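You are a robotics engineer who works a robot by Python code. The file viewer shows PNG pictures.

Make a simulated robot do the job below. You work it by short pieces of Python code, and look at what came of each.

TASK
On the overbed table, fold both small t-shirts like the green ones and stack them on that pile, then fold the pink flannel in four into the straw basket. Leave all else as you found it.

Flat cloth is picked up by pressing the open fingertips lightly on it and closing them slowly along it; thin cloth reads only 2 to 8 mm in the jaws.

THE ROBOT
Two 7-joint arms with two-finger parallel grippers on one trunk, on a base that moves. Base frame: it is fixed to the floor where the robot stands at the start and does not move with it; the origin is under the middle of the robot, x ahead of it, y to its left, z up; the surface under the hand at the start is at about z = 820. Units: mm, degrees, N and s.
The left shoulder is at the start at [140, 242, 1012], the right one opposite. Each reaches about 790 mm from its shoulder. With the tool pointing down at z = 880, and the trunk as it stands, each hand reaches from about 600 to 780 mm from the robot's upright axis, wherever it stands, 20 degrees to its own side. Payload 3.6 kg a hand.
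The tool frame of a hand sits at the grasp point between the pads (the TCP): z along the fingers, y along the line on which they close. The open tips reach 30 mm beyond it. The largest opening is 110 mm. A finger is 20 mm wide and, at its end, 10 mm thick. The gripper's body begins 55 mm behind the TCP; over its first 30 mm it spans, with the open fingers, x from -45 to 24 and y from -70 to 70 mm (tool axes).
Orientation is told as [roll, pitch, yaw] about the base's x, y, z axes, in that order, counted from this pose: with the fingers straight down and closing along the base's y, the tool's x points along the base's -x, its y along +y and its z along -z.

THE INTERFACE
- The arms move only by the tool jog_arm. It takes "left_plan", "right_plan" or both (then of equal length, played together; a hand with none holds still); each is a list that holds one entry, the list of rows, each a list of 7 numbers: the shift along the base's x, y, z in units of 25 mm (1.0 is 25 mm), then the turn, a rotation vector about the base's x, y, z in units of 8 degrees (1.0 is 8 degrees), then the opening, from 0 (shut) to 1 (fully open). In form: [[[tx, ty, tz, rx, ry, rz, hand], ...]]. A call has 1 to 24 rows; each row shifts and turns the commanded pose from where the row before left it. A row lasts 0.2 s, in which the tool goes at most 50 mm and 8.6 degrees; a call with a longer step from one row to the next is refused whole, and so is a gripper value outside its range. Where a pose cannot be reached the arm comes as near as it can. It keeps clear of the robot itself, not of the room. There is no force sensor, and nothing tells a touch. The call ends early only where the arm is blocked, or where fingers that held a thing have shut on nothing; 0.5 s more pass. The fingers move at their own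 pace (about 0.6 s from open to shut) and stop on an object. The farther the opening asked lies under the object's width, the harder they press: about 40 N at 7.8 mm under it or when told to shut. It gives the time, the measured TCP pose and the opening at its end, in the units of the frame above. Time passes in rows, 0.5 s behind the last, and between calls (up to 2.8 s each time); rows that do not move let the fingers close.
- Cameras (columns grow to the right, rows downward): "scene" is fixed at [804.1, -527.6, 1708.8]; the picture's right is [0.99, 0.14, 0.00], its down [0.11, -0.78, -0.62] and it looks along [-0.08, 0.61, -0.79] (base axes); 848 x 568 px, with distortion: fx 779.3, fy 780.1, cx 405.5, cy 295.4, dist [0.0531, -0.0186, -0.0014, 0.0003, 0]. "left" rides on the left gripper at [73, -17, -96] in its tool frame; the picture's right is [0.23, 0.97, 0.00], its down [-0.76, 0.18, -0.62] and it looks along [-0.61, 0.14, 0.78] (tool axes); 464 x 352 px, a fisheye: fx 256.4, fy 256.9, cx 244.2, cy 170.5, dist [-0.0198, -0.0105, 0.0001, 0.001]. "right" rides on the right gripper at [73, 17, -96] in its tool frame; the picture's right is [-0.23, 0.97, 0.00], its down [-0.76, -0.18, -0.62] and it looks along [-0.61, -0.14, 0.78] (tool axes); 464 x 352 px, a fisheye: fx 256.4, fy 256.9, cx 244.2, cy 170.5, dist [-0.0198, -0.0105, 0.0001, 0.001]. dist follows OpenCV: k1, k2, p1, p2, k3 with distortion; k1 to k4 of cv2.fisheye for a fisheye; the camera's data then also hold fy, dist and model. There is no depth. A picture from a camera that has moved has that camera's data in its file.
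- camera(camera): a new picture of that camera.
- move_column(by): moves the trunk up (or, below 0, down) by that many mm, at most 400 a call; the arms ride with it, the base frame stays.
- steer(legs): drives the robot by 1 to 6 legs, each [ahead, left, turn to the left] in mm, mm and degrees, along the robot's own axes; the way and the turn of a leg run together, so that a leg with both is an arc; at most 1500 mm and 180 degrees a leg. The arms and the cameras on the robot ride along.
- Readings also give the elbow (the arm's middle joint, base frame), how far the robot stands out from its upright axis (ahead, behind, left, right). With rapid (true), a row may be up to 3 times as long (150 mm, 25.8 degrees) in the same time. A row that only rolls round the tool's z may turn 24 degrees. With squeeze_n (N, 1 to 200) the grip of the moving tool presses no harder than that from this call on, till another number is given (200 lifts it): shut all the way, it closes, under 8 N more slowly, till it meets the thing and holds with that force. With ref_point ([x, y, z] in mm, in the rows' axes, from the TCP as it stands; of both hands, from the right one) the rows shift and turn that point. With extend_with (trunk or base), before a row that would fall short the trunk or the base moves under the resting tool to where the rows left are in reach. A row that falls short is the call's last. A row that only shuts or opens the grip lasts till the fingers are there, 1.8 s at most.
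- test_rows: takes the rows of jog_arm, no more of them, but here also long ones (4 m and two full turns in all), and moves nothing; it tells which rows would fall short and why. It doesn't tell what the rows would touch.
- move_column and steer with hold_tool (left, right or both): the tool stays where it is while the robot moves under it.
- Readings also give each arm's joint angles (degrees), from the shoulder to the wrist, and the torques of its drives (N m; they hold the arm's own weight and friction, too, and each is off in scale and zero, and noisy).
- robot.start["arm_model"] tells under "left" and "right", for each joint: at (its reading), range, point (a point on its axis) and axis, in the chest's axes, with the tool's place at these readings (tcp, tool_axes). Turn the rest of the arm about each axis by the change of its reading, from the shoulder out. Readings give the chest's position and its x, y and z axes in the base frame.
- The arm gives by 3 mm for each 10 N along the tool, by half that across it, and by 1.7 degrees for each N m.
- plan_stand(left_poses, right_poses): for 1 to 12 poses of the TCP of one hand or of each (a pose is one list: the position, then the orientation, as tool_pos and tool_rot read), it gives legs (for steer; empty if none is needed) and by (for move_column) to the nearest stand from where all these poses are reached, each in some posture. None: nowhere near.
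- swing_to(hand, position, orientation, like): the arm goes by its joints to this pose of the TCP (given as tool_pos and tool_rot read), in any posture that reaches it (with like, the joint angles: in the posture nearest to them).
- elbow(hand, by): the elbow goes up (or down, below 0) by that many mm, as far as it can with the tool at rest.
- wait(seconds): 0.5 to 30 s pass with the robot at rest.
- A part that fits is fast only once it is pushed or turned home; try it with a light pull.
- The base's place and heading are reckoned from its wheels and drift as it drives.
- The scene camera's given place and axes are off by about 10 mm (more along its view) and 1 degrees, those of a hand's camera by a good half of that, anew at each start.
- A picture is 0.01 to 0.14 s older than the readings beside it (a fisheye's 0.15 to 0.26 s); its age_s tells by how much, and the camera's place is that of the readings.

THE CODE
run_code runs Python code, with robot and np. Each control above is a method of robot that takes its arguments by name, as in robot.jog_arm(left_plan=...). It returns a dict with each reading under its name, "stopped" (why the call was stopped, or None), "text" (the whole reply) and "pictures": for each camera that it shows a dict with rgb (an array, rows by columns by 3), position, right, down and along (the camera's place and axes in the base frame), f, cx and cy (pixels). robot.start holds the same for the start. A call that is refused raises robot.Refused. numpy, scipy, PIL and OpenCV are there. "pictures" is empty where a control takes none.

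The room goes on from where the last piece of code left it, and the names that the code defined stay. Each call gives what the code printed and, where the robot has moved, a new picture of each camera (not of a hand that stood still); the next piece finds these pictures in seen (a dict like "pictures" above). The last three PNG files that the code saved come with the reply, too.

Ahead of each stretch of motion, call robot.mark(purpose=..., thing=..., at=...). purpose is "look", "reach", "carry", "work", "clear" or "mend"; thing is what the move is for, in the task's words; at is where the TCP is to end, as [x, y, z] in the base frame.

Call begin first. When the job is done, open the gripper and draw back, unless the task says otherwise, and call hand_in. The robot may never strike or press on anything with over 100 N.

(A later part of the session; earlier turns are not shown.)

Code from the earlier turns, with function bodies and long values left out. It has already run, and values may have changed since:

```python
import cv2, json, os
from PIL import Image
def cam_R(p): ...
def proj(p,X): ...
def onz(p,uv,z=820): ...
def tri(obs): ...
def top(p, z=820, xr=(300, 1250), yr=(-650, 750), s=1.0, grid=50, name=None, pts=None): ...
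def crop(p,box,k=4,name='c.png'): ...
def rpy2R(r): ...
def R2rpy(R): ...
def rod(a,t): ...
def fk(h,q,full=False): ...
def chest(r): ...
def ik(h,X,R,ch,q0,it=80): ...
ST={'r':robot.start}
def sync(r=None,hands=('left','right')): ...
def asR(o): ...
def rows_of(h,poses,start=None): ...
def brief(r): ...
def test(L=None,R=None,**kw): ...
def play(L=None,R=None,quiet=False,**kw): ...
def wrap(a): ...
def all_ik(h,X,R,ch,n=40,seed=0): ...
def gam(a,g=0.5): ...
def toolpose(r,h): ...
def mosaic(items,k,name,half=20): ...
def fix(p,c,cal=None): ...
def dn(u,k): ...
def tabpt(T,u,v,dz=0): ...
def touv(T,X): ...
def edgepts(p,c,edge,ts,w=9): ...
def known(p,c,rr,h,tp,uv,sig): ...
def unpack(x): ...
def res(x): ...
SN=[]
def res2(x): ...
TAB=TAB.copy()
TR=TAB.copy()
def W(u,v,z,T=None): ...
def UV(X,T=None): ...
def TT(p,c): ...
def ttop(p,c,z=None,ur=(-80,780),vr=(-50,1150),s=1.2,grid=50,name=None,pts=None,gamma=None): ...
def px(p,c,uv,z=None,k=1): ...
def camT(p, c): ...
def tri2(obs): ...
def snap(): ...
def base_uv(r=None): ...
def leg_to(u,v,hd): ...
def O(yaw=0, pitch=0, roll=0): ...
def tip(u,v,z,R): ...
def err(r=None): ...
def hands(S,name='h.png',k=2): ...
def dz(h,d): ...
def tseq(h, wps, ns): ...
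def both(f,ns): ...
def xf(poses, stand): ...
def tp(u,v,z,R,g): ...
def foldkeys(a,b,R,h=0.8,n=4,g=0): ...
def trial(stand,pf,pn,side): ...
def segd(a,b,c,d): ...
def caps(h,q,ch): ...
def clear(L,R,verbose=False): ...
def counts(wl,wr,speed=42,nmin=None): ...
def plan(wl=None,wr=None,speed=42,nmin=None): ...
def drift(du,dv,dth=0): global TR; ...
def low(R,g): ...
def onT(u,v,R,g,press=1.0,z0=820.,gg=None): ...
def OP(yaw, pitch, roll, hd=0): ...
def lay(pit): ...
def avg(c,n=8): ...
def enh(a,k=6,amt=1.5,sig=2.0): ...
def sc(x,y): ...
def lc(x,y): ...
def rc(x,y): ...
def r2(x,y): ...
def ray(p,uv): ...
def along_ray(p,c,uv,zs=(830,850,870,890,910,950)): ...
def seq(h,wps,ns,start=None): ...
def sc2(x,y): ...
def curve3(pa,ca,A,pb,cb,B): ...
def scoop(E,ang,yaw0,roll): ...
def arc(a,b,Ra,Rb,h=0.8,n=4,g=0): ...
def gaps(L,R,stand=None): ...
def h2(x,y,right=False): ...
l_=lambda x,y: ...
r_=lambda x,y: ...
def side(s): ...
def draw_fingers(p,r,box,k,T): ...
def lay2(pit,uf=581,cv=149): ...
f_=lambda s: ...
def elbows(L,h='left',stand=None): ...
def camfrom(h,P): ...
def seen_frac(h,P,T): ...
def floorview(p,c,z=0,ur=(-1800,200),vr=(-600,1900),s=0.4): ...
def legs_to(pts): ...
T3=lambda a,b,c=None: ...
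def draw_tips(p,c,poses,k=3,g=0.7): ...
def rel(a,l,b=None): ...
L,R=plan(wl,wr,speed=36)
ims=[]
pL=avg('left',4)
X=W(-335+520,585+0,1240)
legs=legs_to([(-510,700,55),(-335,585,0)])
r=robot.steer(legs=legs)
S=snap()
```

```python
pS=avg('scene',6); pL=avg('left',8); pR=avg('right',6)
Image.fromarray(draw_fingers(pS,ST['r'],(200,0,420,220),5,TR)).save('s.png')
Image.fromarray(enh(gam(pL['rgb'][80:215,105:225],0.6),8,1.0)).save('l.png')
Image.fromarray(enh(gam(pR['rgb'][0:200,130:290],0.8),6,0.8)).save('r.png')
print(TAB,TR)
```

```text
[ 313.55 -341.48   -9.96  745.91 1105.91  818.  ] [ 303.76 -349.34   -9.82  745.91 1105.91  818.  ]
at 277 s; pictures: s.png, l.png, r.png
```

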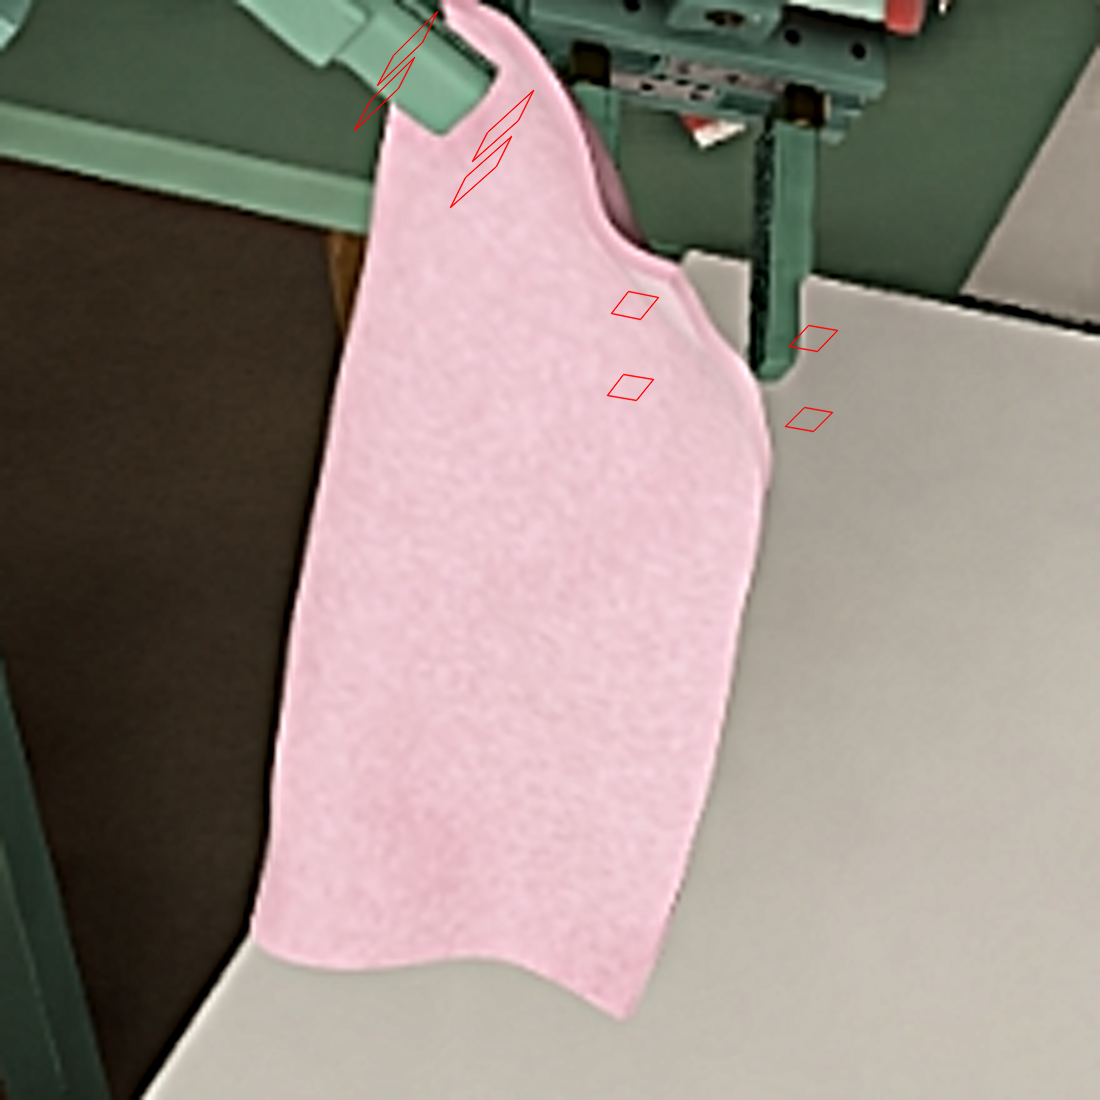

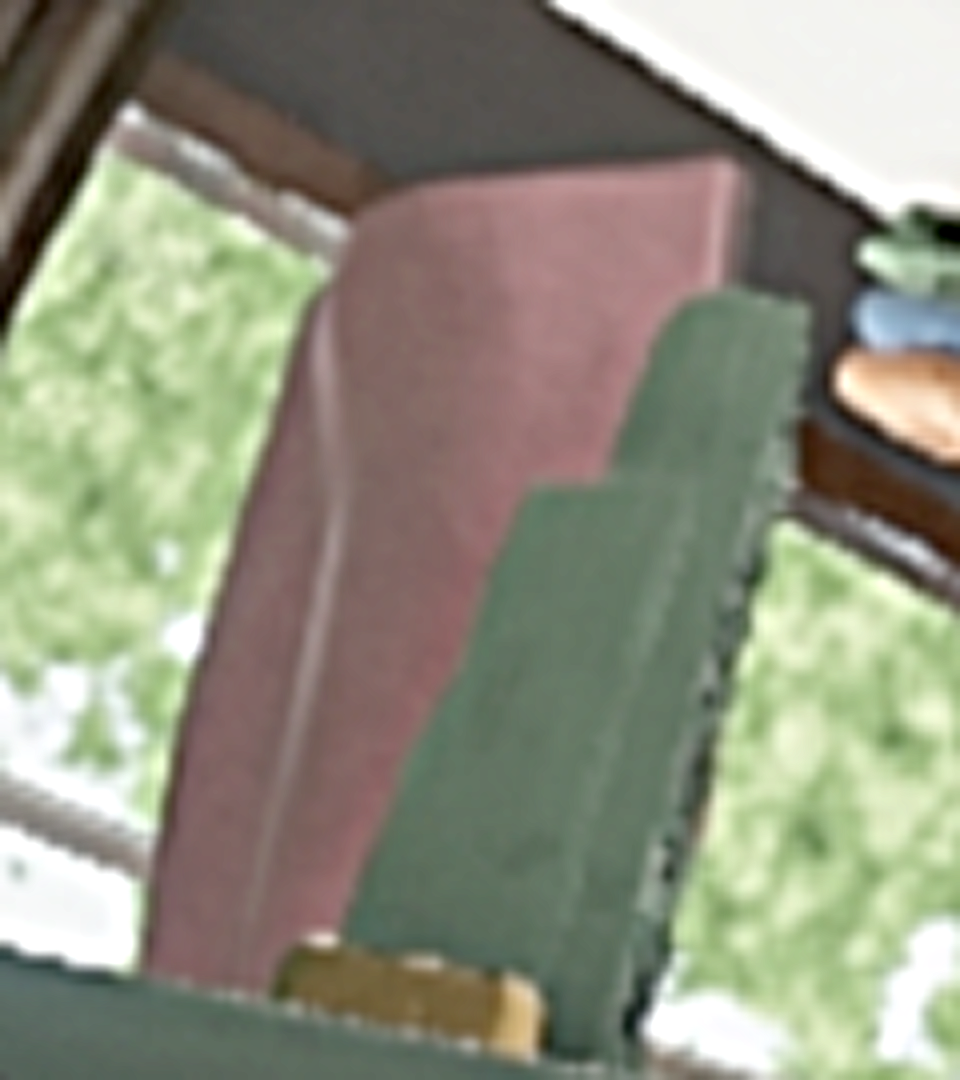

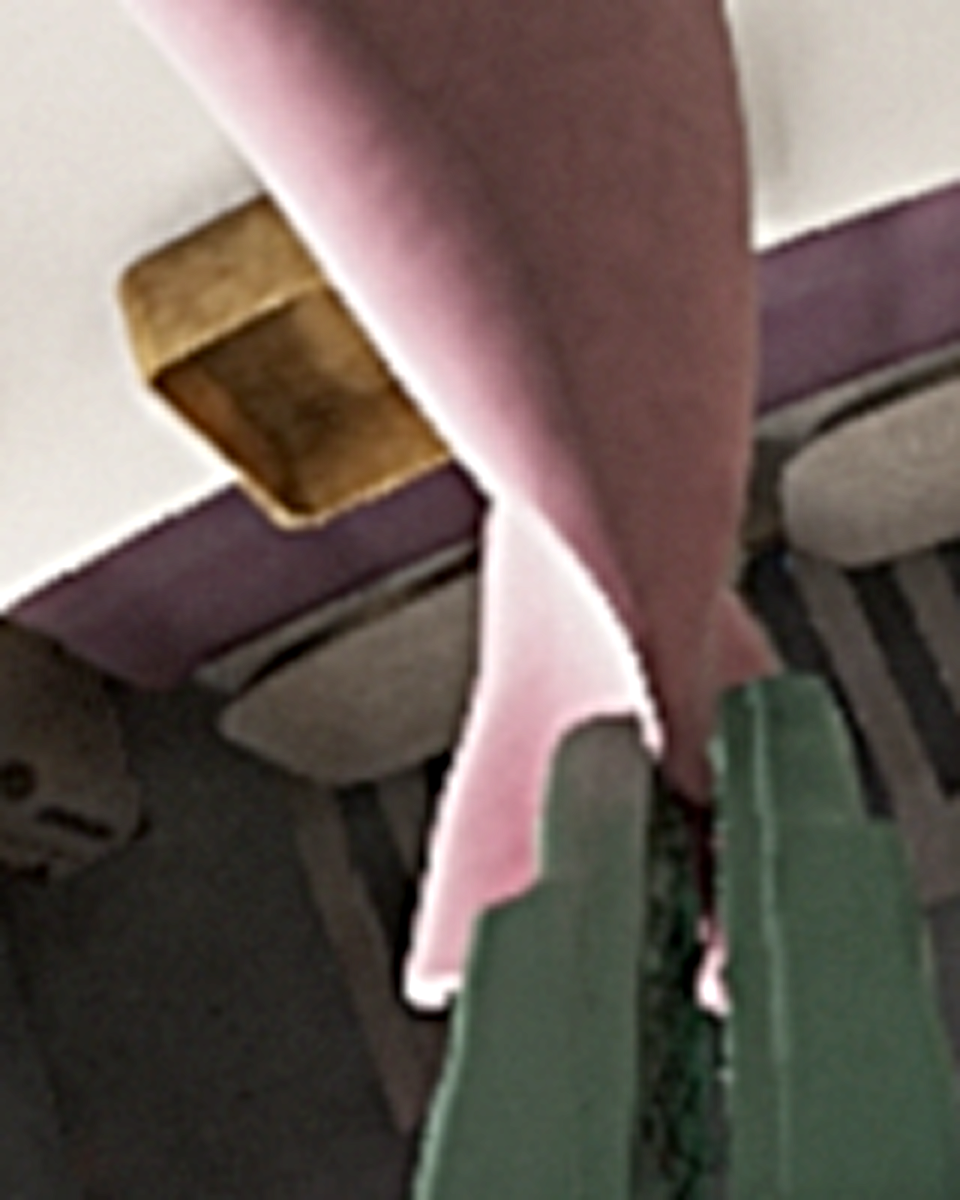

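```python
from scipy.optimize import least_squares
r=ST['r']; qS=fix(pS,'scene')
def toolpt(h,p_): return np.array(p_,float)@rpy2R(r[h+'_tool_rot']).T+np.array(r[h+'_tool_pos'])
def scn(X,T): uv=touv(T,X); return proj(qS,W(uv[:,0],uv[:,1],X[:,2],TAB))
box=np.array([200,0])
for h in ('left','right'):
    g=r[h+'_grip_width']
    for sy in (-1,1):
        P=toolpt(h,[[sx*10,sy*(g/2+t),30] for sx,t in ((-1,0),(1,0),(1,9),(-1,9))]); print(h,sy,np.round((scn(P,TR)-box+0.5)*5).tolist())
im=enh(gam(pL['rgb'],0.8),3,0.5).copy(); 
for p,c,nm in ((pL,'left','l2.png'),(pR,'right','r2.png')):
    im=enh(gam(p['rgb'],0.8),3,0.5).copy(); q=fix(p,c)
    for a,b in (((0,0),(746,0)),((0,0),(0,1106)),((746,0),(746,1106)),((0,1106),(746,1106))):
        t=np.linspace(0,1,60); X=W(a[0]+(b[0]-a[0])*t,a[1]+(b[1]-a[1])*t,819.5); uv=(proj(q,X)+0.5)*3
        for x in uv:
            if 0<=x[0]<1392 and 0<=x[1]<1056: cv2.circle(im,(int(x[0]),int(x[1])),2,(255,0,0),-1)
    Image.fromarray(im).save(nm)
```

```text
left -1 [[653.0, 380.0], [636.0, 400.0], [607.0, 395.0], [624.0, 375.0]]
left 1 [[804.0, 407.0], [785.0, 427.0], [813.0, 432.0], [833.0, 412.0]]
right -1 [[511.0, 136.0], [465.0, 177.0], [450.0, 207.0], [496.0, 167.0]]
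right 1 [[519.0, 121.0], [473.0, 162.0], [488.0, 132.0], [534.0, 90.0]]
at 277 s; pictures: l2.png, r2.png
```

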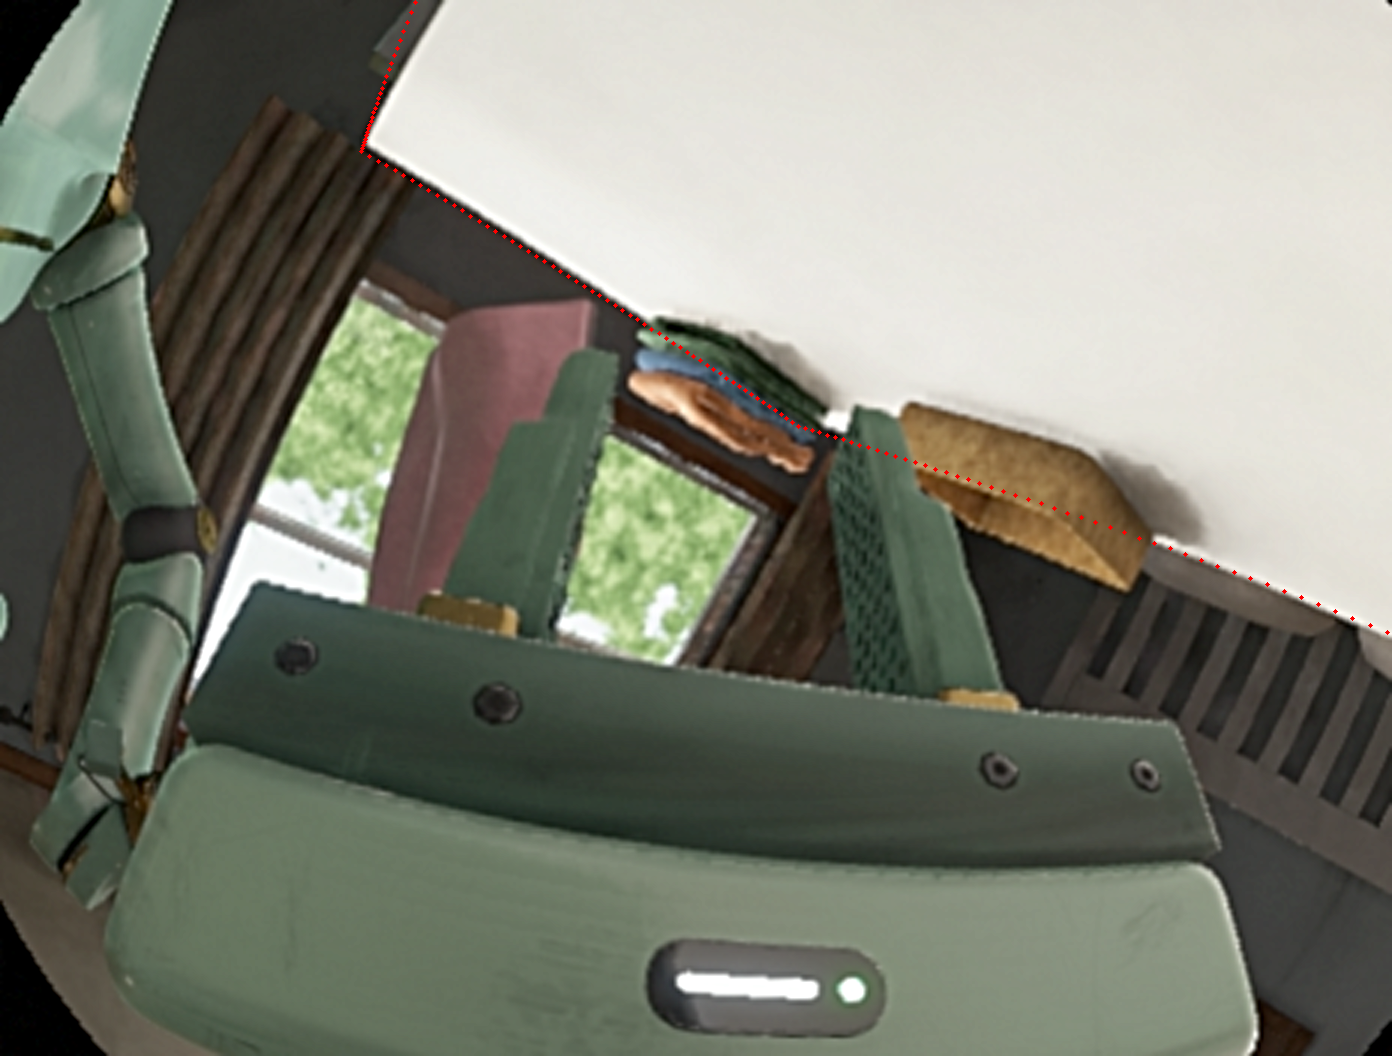

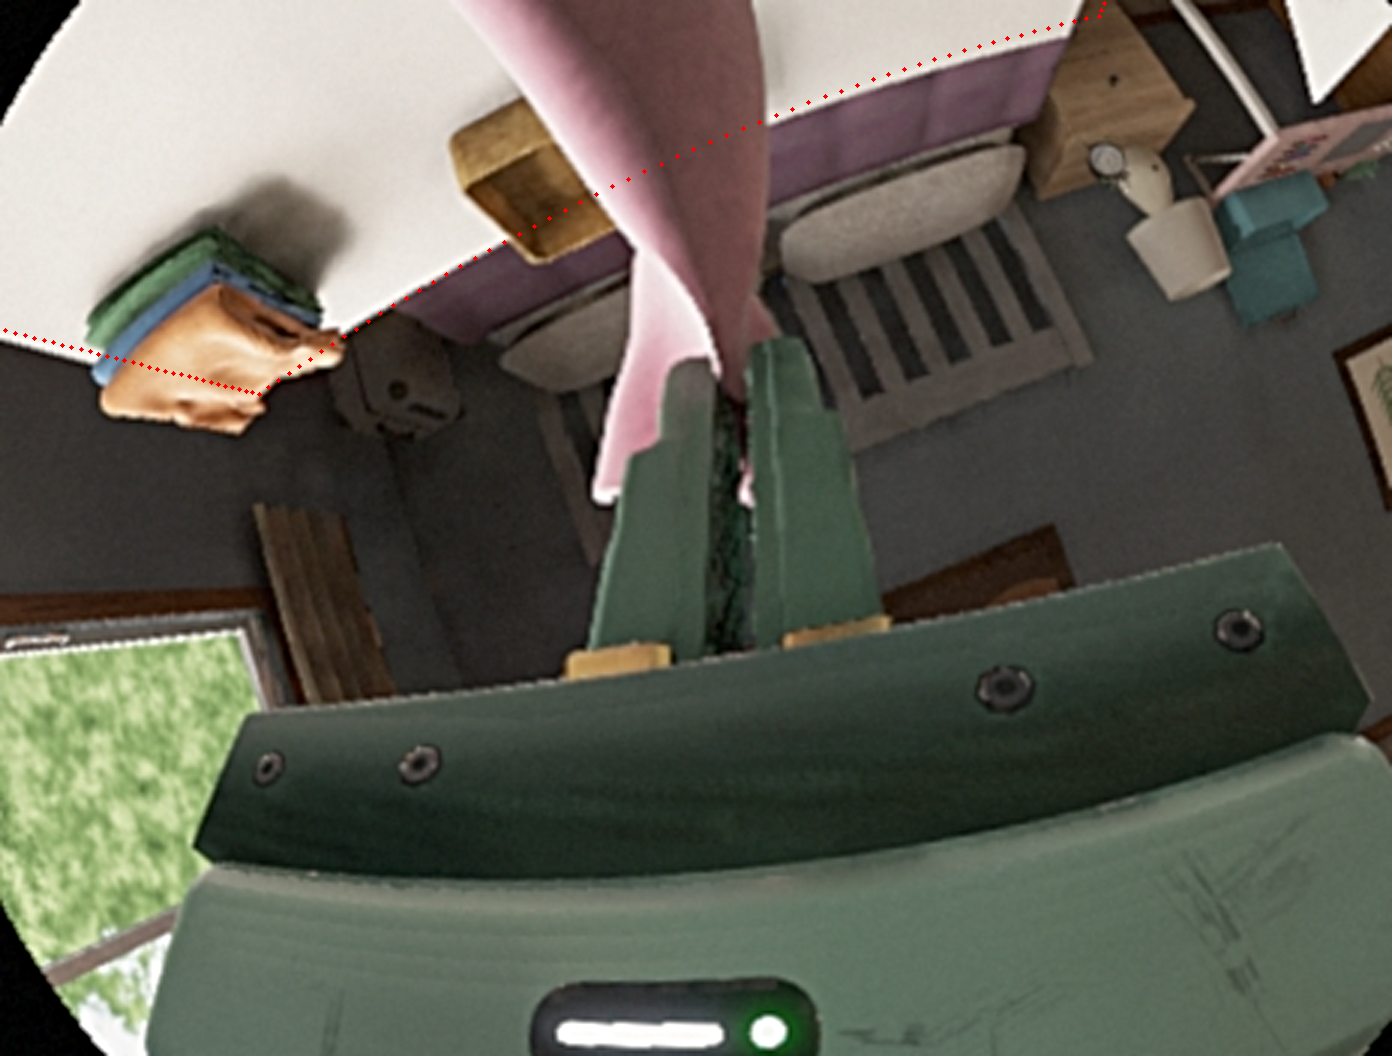

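```python
qL=fix(pL,'left'); qR=fix(pR,'right')
gl=r['left_grip_width']; gr=r['right_grip_width']
A=toolpt('left',[[0,gl/2+4.5,30]]); 
P=toolpt('right',[[sx*10,-(gr/2+t),30] for sx,t in ((-1,0),(1,9))]); 
def Tof(x): T=TR.copy(); T[:2]=tabpt(TR,x[0],x[1])[:2]; T[2]+=x[2]; return T
def resid(x,show=False):
    T=Tof(x); e=[]
    e+=list(((scn(A,T)-box+0.5)*5-[770,371]).ravel()/5)
    e+=list(((scn(P,T)-box+0.5)*5-[[497,72],[445,135]]).ravel()/5*0.7)
    e+=list(((proj(qL,W(np.array([0.]),np.array([0.]),819.5,T))+0.5)*3-[367,144]).ravel()/3*0.5)
    e+=list(((proj(qR,W(np.array([746.]),np.array([1106.]),819.5,T))+0.5)*3-[1072,36]).ravel()/3*0.5)
    a=touv(T,onz(qL,dn(np.array([[443,0.]]),3),819.5)); e+=[a[0,0]/4]
    a=touv(T,onz(qR,dn(np.array([[0,340.]]),3),819.5)); e+=[a[0,1]/8]
    return np.array(e)
s_=least_squares(resid,[0,0,0]); print(np.round(s_.x,2),np.round(s_.fun,1))
for th in (-1,0,1,2):
    s2=least_squares(lambda y:resid([y[0],y[1],th]),[0,0]); print(th,np.round(s2.x,1),np.round(s2.fun,1))
```

```text
[ -3.67 -16.43  -1.54] [ 0.6 -0.6 -0.1 -0.2 -1.1  1.  -1.5  1.4 -0.3 -0.3  1.1  1.2]
-1 [  2.7 -18.3] [ 1.7 -0.6 -0.5 -0.4 -1.6  0.9 -0.8  1.8  0.4 -0.8  0.8  1. ]
0 [ 14.5 -21.6] [ 3.7 -0.5 -1.3 -0.6 -2.4  0.5  0.5  2.6  1.7 -1.6  0.2  0.7]
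1 [ 26.4 -24.8] [ 5.7 -0.4 -2.1 -0.8 -3.2  0.2  1.7  3.5  3.  -2.4 -0.3  0.3]
2 [ 38.3 -27.7] [ 7.7 -0.3 -2.9 -1.1 -3.9 -0.1  3.   4.3  4.3 -3.3 -0.9  0. ]
at 277 s; pictures: none, as the robot has not moved
```

```python
drift(*s_.x); print(TR, base_uv())
for p in (pL,pR): p['TR']=TR.copy()
for h in ('left','right'): print(h,UV(toolpt(h,[0,0,30])),toolpt(h,[0,0,30])[2])
def s5(x,y): return (np.array([x,y])+0.5)/5-0.5+[200,0]
def l8(x,y): return (np.array([x,y])+0.5)/8-0.5+[105,80]
def r6(x,y): return (np.array([x,y])+0.5)/6-0.5+[130,0]
print('low corner',tri2([(pS,'scene',s5(625,1020)),(pL,'left',l8(735,158))]))
print('bottom bend',tri2([(pS,'scene',s5(255,935)),(pL,'left',l8(345,235))]))
print('bottom bend',tri2([(pS,'scene',s5(255,935)),(pL,'left',l8(310,300))]))
print('a',tri2([(pS,'scene',s5(680,270)),(pR,'right',r6(410,1000))]))
print('b',tri2([(pS,'scene',s5(765,420)),(pR,'right',r6(410,1000))]))
print('b',tri2([(pS,'scene',s5(765,420)),(pR,'right',r6(480,680))]))
Image.fromarray(enh(pS['rgb'][0:220,220:380],6,1.2)).save('s.png')
a=pS['rgb'][0:220,220:380].astype(float); g_=a[...,1]; Image.fromarray(cv2.resize(np.clip((g_-150)*3.5,0,255).astype(np.uint8),None,fx=6,fy=6,interpolation=cv2.INTER_CUBIC)).save('s2.png')
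```

```text
[ 297.34 -364.9   -11.36  745.91 1105.91  818.  ] [-352.92  600.57    1.86]
left [112.8 839.1] 975.3912177810281
right [170.6 602. ] 1219.6820088555855
low corner (array([168.7, 607.3, 928.6]), [11.5, 11.5])
bottom bend (array([102.6, 562.5, 978.3]), [4.8, 4.8])
bottom bend (array([107.5, 550.6, 991.8]), [2.2, 2.2])
a (array([ 235.7,  551.6, 1217.9]), [2.9, 2.9])
b (array([ 263.6,  537.6, 1206.5]), [5.5, 5.5])
b (array([ 246.5,  573.1, 1172.2]), [0.9, 0.9])
at 277 s; pictures: s.png, s2.png
```

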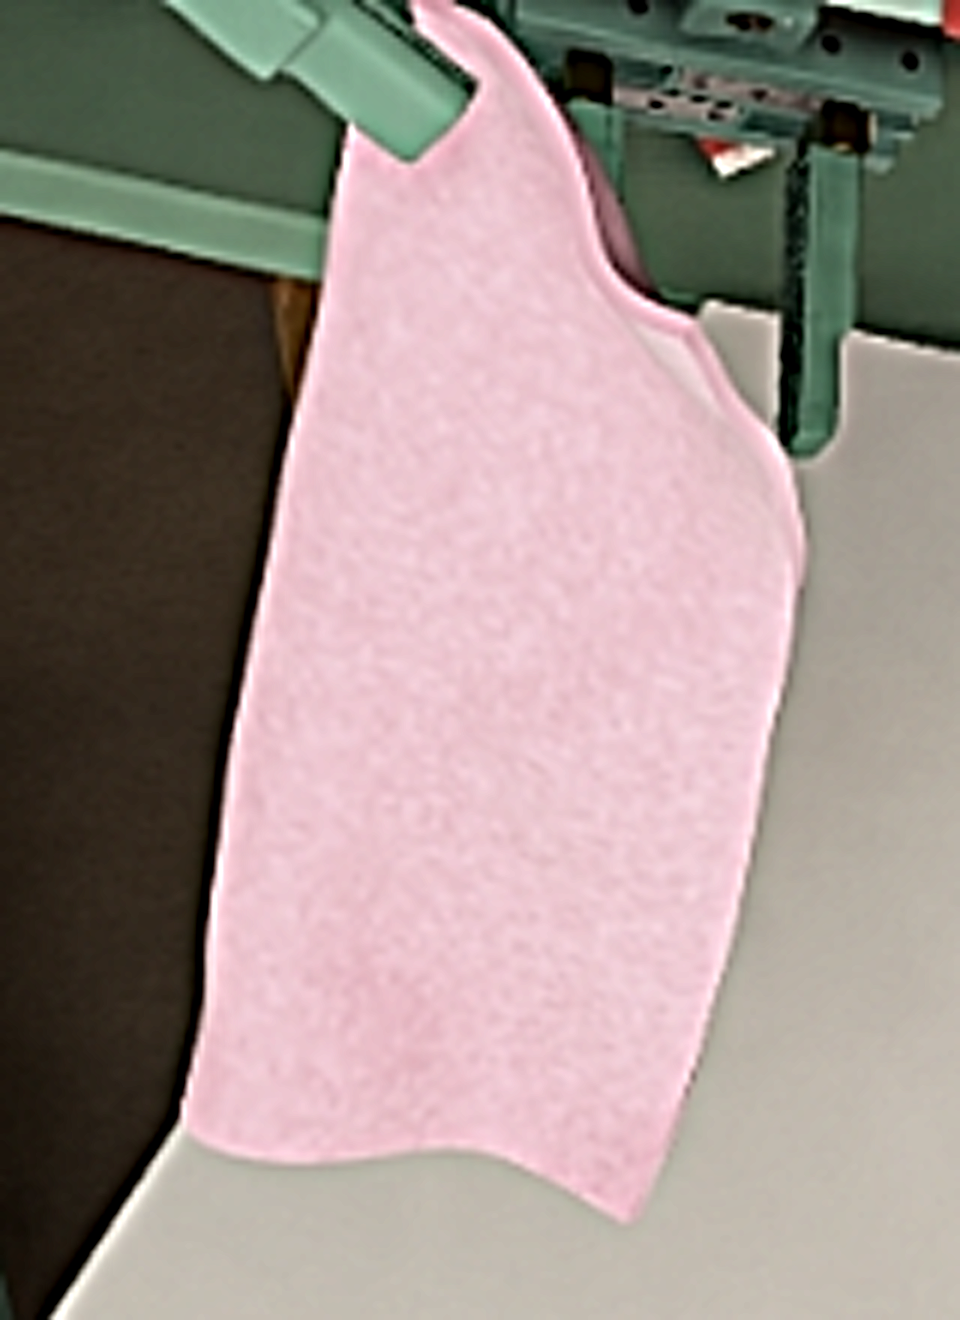

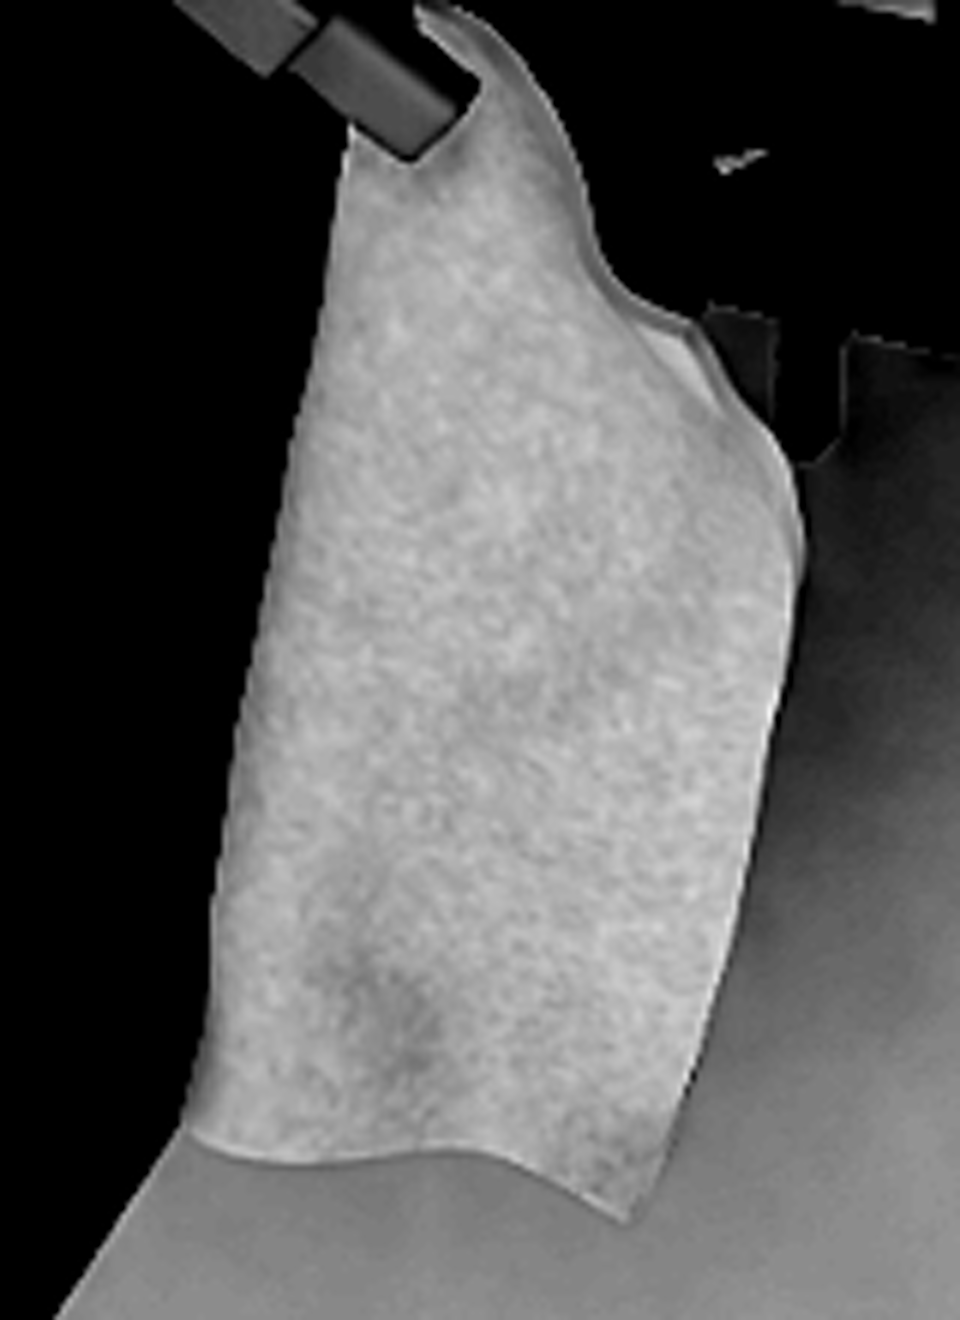

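```python
robot.mark(purpose='carry',thing='pink flannel',at=[float(x) for x in W(385,620,1170)])
r=robot.steer(legs=legs_to([(-295,595,0)])); ST['r']=r; sync(); print(base_uv())
L,R=plan(None,[(400,620,1150,O(-5,52,12),0)],speed=26); print(len(R),test(None,R))
r=play(None,R)
pS=avg('scene',6); pL=avg('left',8); pR=avg('right',6)
Image.fromarray(enh(gam(pL['rgb'],0.7),3,0.8)).save('l.png')
Image.fromarray(draw_fingers(pS,ST['r'],(360,0,600,290),4,TR)).save('s.png')
```

```text
[-295.61  589.94    0.26]
8 every row is in reach
t 281.3 stopped None base [123.6, 271.7, -11.1] trunk [-132.0, 632.0]
  left [631.0, 427.5, 992.2] [-28.7, -50.3, -51.4] w 47.1 q [85.1, 84.9, -47.3, 122.8, 153.1, -72.5, 0.7] elb [421.9, 775.9, 1008.9]
  right [787.2, 165.8, 1167.7] [24.4, -48.9, -33.5] w 4.5 q [137.2, 5.4, -78.1, 70.5, 97.5, -100.5, 107.7] elb [482.9, -45.9, 1161.9]
at 282 s; pictures: scene, right, left, l.png, s.png
```

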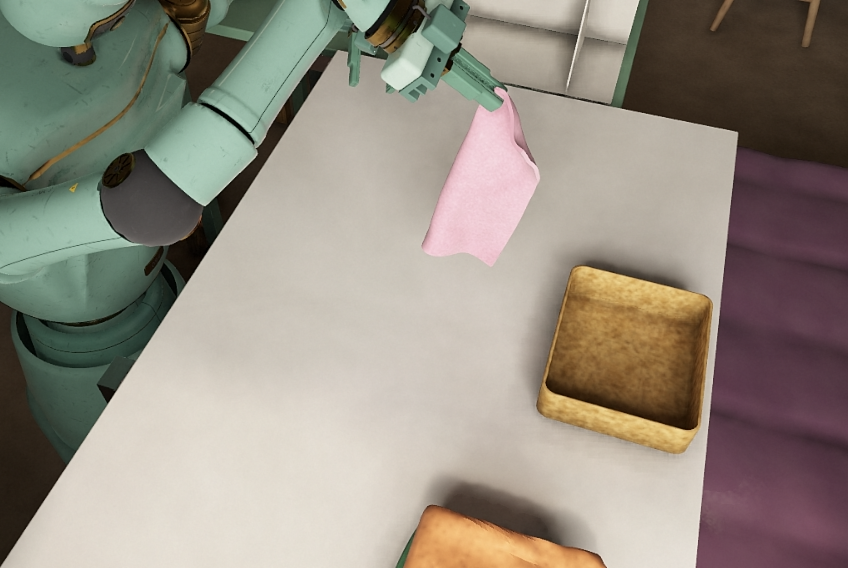

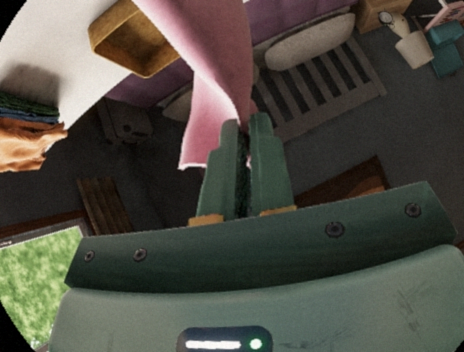

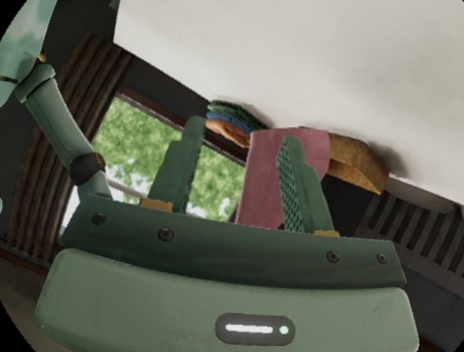

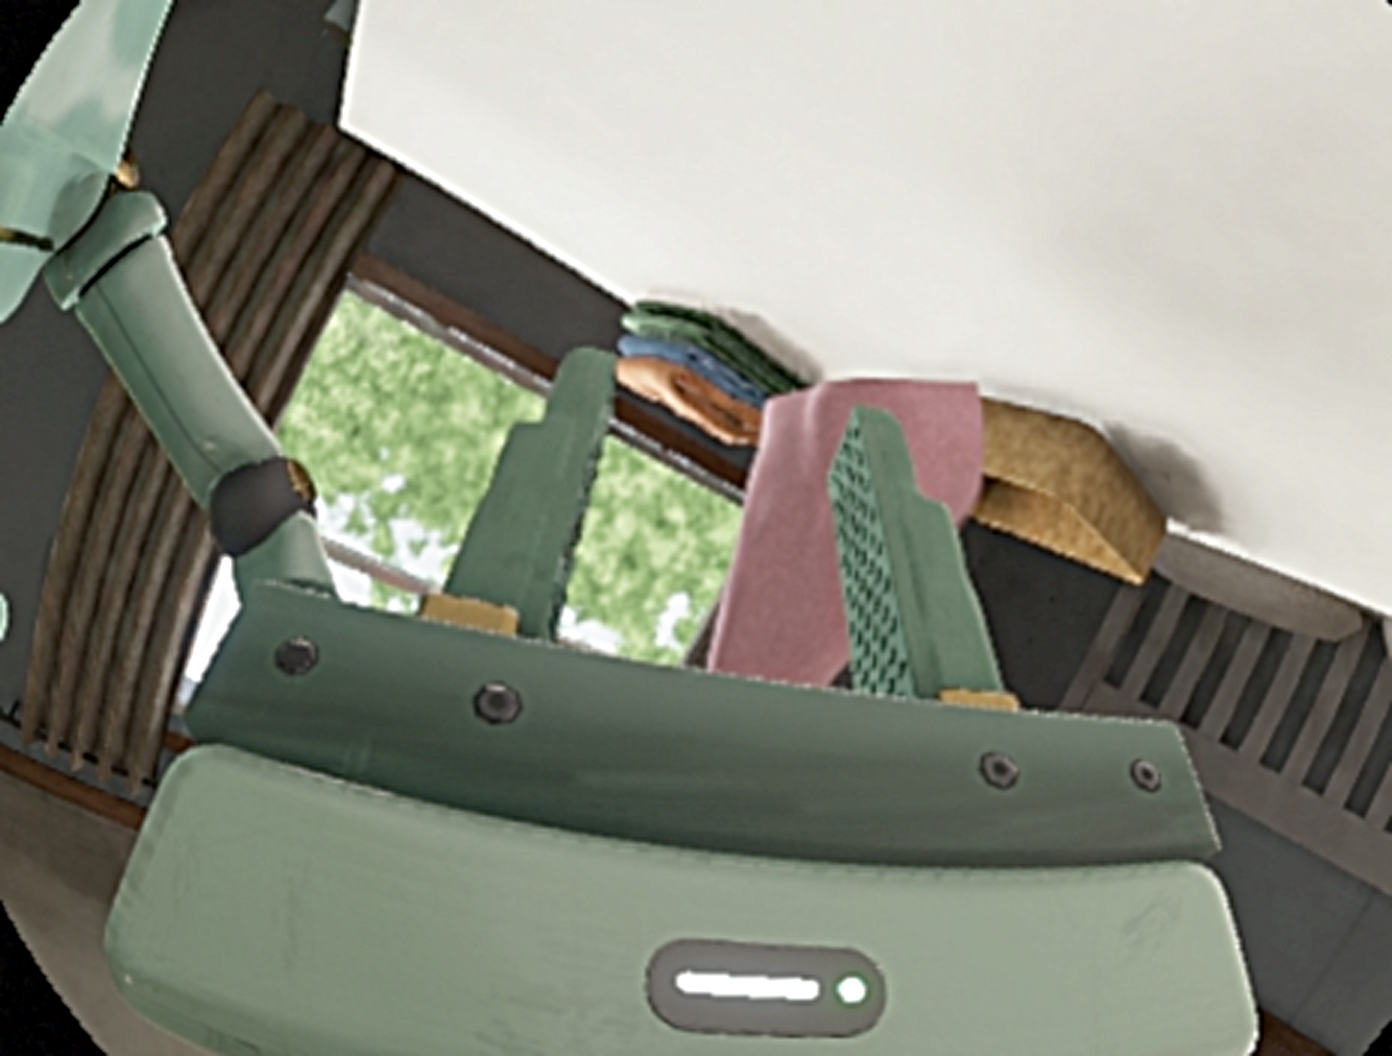

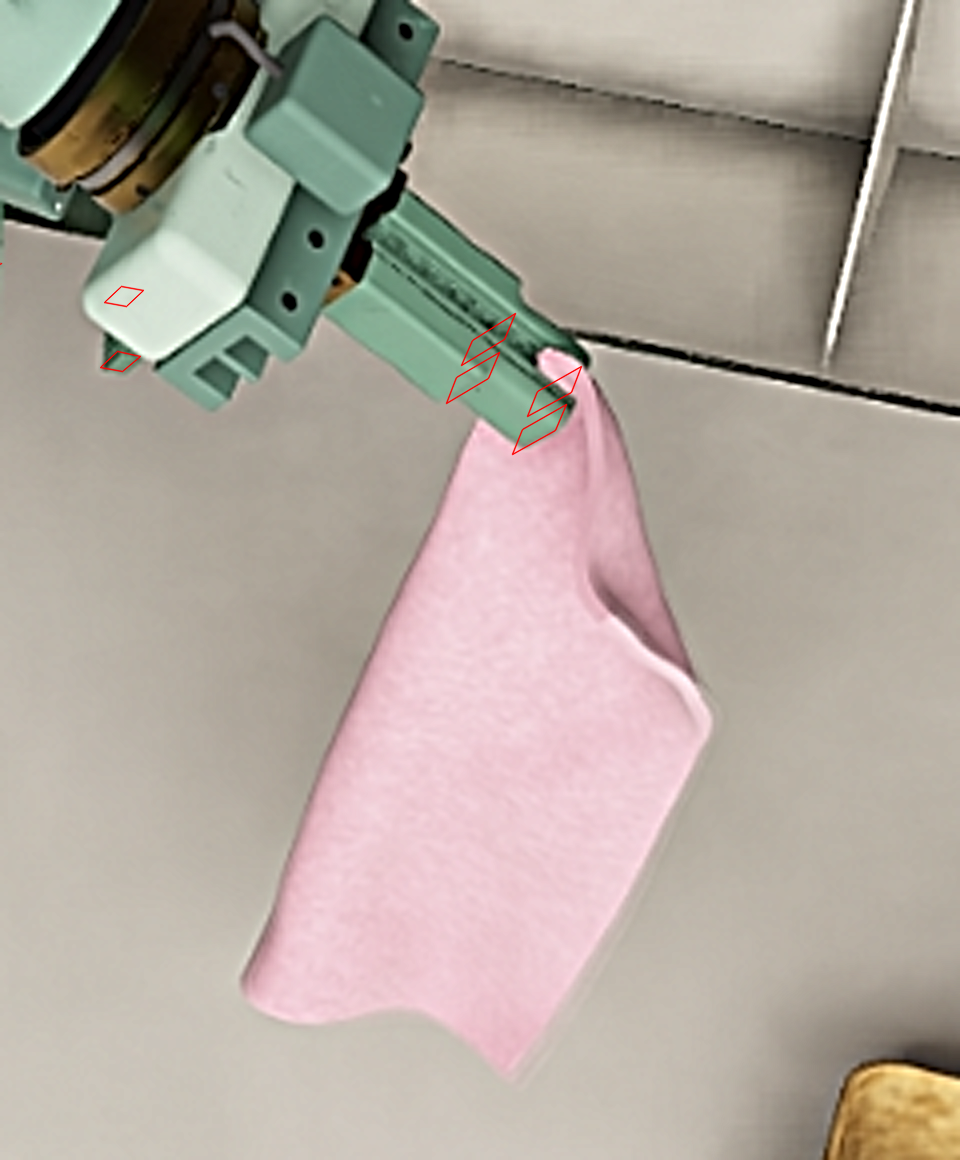

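```python
pS=avg('scene',3); pL=avg('left',8); pR=avg('right',4)
Image.fromarray(enh(gam(pL['rgb'][110:240,220:350],0.7),8,1.2)).save('l.png')
Image.fromarray(enh(pS['rgb'][75:280,405:560],6,1.2)).save('s.png')
Image.fromarray(enh(gam(pR['rgb'][0:200,120:290],0.8),6,0.8)).save('r.png')
```

```text
at 285 s; pictures: l.png, s.png, r.png
```

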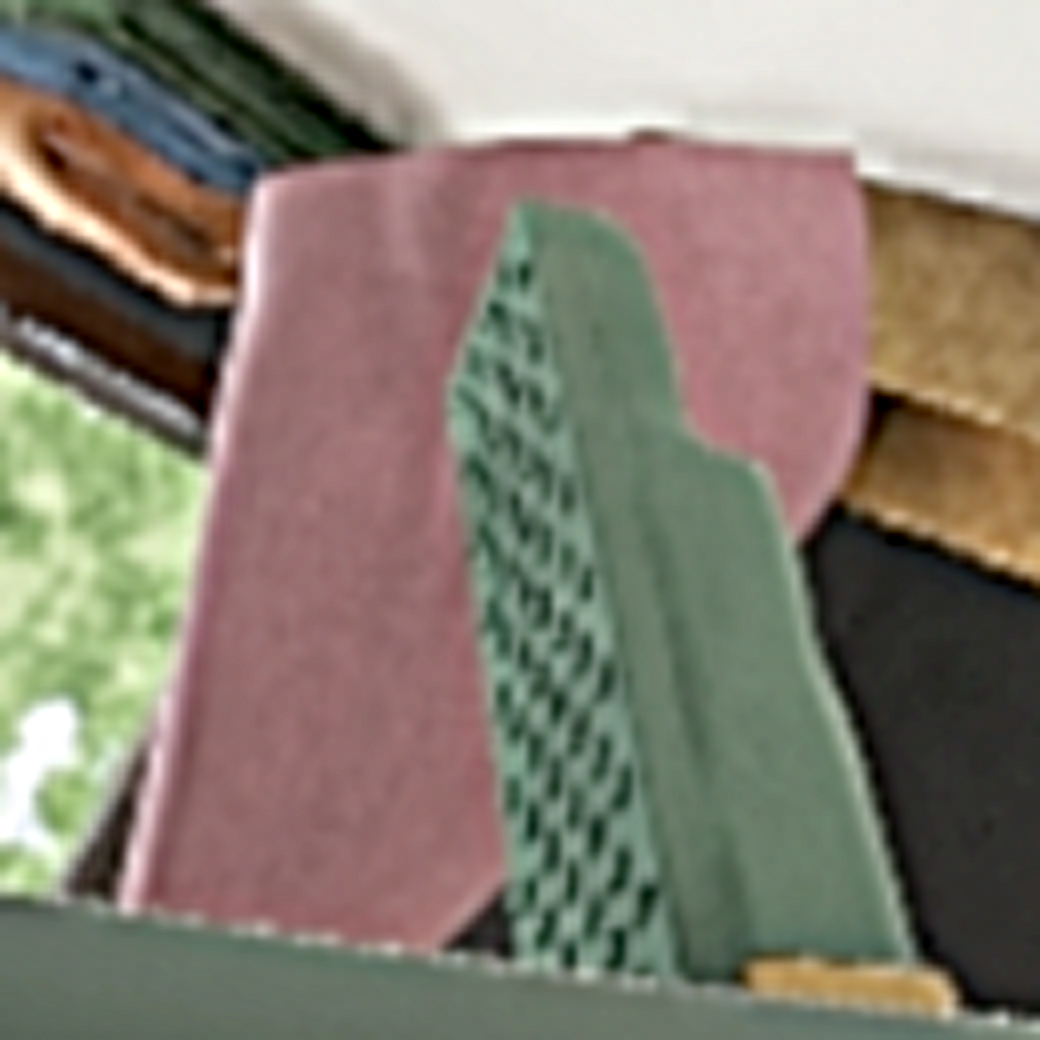

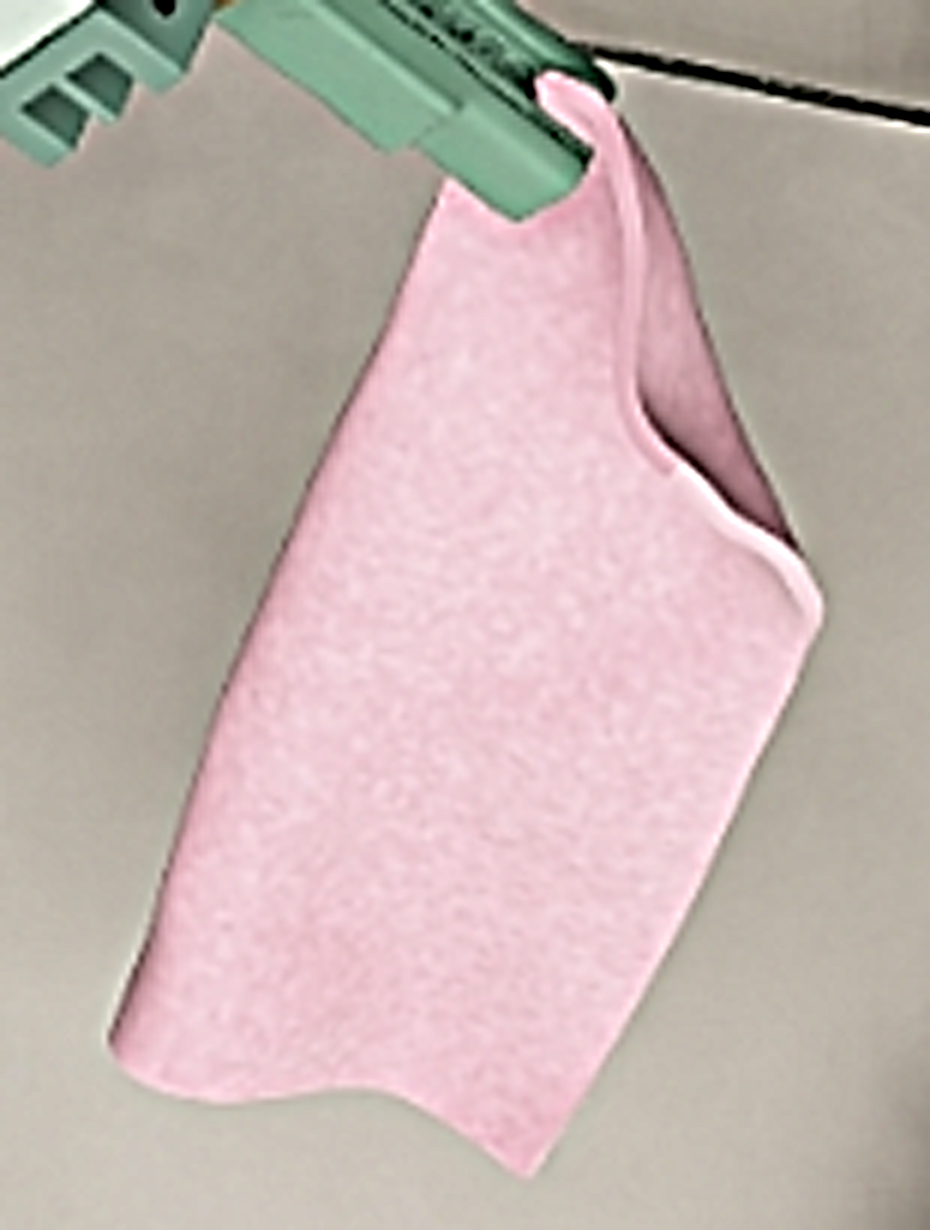

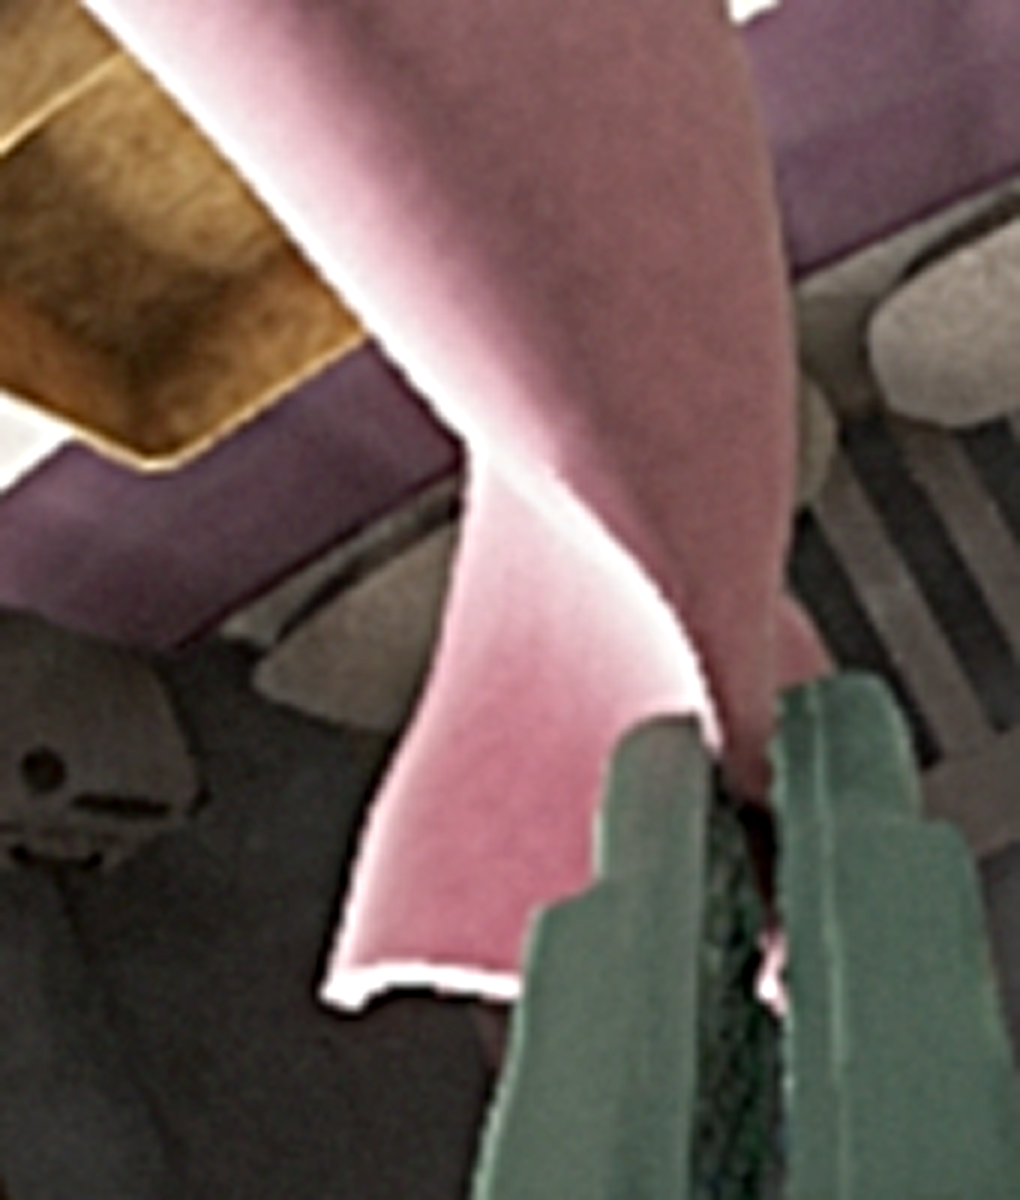

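```python
def s6(x,y): return (np.array([x,y])+0.5)/6-0.5+[405,75]
def l8(x,y): return (np.array([x,y])+0.5)/8-0.5+[220,110]
def r6(x,y): return (np.array([x,y])+0.5)/6-0.5+[120,0]
print('C',tri2([(pS,'scene',s6(527,1175)),(pL,'left',l8(640,132))]))
print('C?',tri2([(pS,'scene',s6(527,1175)),(pL,'left',l8(850,155))]))
print('spine',tri2([(pS,'scene',s6(110,1045)),(pL,'left',l8(260,180))]))
print('A',tri2([(pS,'scene',s6(672,470)),(pR,'right',r6(330,1000))]))
print('A2',tri2([(pS,'scene',s6(820,600)),(pR,'right',r6(440,660))]))
for uv in ((850,155),(868,300),(850,470),(800,540),(445,950)):
    print(uv,[px(pL,'left',l8(*uv),z)[0].tolist()+[z] for z in ()])
    c,d=ray(camT(pL,'left'),l8(*uv)) if False else (None,None)
```

```text
C (array([416.3, 604.1, 871.9]), [12.8, 12.8])
C? (array([426.4, 637. , 850.9]), [4.7, 4.7])
spine (array([333.5, 577.3, 924.5]), [0.3, 0.3])
A (array([ 438.7,  553.2, 1141. ]), [1.6, 1.6])
A2 (array([ 467.7,  577.7, 1097.5]), [0.7, 0.7])
(850, 155) []
(868, 300) []
(850, 470) []
(800, 540) []
(445, 950) []
at 285 s; pictures: none, as the robot has not moved
```

```python
qL=fix(pL,'left'); C0=np.array(qL['position']); print(UV(C0),C0[2])
for uv in ((640,132),(850,155),(868,300),(850,470),(800,540),(505,880),(445,950),(260,180),(120,900)):
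    d=ray(qL,l8(*uv))[0]; out=[]
    for vv in (600,640,680):
        ts=np.linspace(100,800,1401); X=C0+ts[:,None]*d; U=touv(TR,X); i=np.argmin(abs(U[:,1]-vv)); 
        Xs=W(U[i,0],U[i,1],X[i,2],TAB); a=(proj(fix(pS,'scene'),Xs[None])[0]-[405,75]+0.5)*6
        out.append((int(U[i,0]),vv,int(X[i,2]),a.round().astype(int).tolist()))
    print(uv,out)
```

```text
[ 97.9 951.4] 993.050535979988
(640, 132) [(404, 600, 868, [420, 1210]), (369, 640, 882, [326, 1011]), (334, 680, 896, [235, 819])]
(850, 155) [(471, 600, 834, [688, 1370]), (429, 640, 852, [561, 1154]), (386, 680, 870, [438, 945])]
(868, 300) [(502, 600, 861, [834, 1333]), (456, 640, 876, [685, 1116]), (410, 680, 891, [542, 909])]
(850, 470) [(527, 600, 901, [971, 1250]), (478, 640, 912, [799, 1039]), (429, 680, 922, [635, 836])]
(800, 540) [(521, 600, 925, [963, 1174]), (473, 640, 933, [790, 970]), (425, 680, 940, [625, 776])]
(505, 880) [(480, 600, 1039, [863, 759]), (437, 640, 1034, [691, 599]), (393, 680, 1029, [531, 451])]
(445, 950) [(474, 600, 1062, [846, 670]), (431, 640, 1054, [673, 521]), (388, 680, 1046, [515, 383])]
(260, 180) [(318, 600, 928, [77, 947]), (293, 640, 935, [26, 777]), (268, 680, 943, [-23, 616])]
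(120, 900) [(374, 600, 1077, [366, 500]), (343, 640, 1068, [266, 377]), (311, 680, 1058, [173, 262])]
at 285 s; pictures: none, as the robot has not moved
```

```python
wr=[(360,510,1142,O(-8,48,8),0),(340,445,1118,O(-8,44,6),0),(334,490,1050,O(-5,38,7),0),(318,590,940,O(0,30,10),0),(304,675,868,O(4,24,12),0),(296,730,836,O(6,20,12),0)]
wl=[(200,845,975,O(-66,10,-48),47),(225,865,975,O(-72,8,-40),47),(250,880,972,O(-77,6,-33),47),(280,900,968,O(-83,4,-26),47),(305,915,962,O(-88,2,-20),47),(320,920,955,O(-90,0,-16),47)]
L,R=plan(wl,wr,speed=36); print(len(L)); print(test(L,R)); print(gaps(L,R)); print(elbows(L,'left')); print(elbows(R,'right'))
```

```text
21
every row is in reach
([259, 281, 306, 333, 354, 372, 379, 370, 351, 334, 313, 292, 271, 251, 231, 212, 193, 176, 159, 137, 116], [0.2, 0.1, 0.1, 0.1, 0.3, 0.3, 0.3, 0.2, 0.2, 0.2, 0.1, 0.1, 0.1, 0.1, 0.1, 0.1, 0.2, 0.2, 0.2, 0.3, 0.4])
([(-94, 1141, 1006), (-86, 1139, 1004), (-78, 1137, 1002), (-70, 1135, 1001), (-57, 1131, 1000), (-44, 1126, 1000), (-32, 1122, 1001), (-20, 1116, 1002), (-10, 1111, 1004), (1, 1105, 1006), (7, 1102, 1008), (13, 1098, 1010), (19, 1094, 1012), (25, 1090, 1014), (31, 1086, 1016), (37, 1081, 1019), (43, 1076, 1021), (49, 1071, 1023), (55, 1066, 1026), (63, 1058, 1029), (71, 1049, 1033)], array([ 112.,   48.,  -63.,   72.,  155., -144.,   -4.]))
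([(117, 322, 1162), (113, 296, 1162), (107, 271, 1161), (100, 247, 1160), (94, 228, 1155), (87, 210, 1149), (80, 192, 1144), (87, 198, 1138), (94, 205, 1132), (102, 213, 1125), (110, 224, 1118), (118, 236, 1110), (127, 249, 1101), (134, 264, 1091), (141, 279, 1080), (147, 296, 1071), (151, 313, 1061), (154, 332, 1050), (156, 350, 1039), (156, 378, 1030), (152, 406, 1020)], array([111.,  -5., -87.,  77., 100., -94., 108.]))
at 285 s; pictures: scene
```

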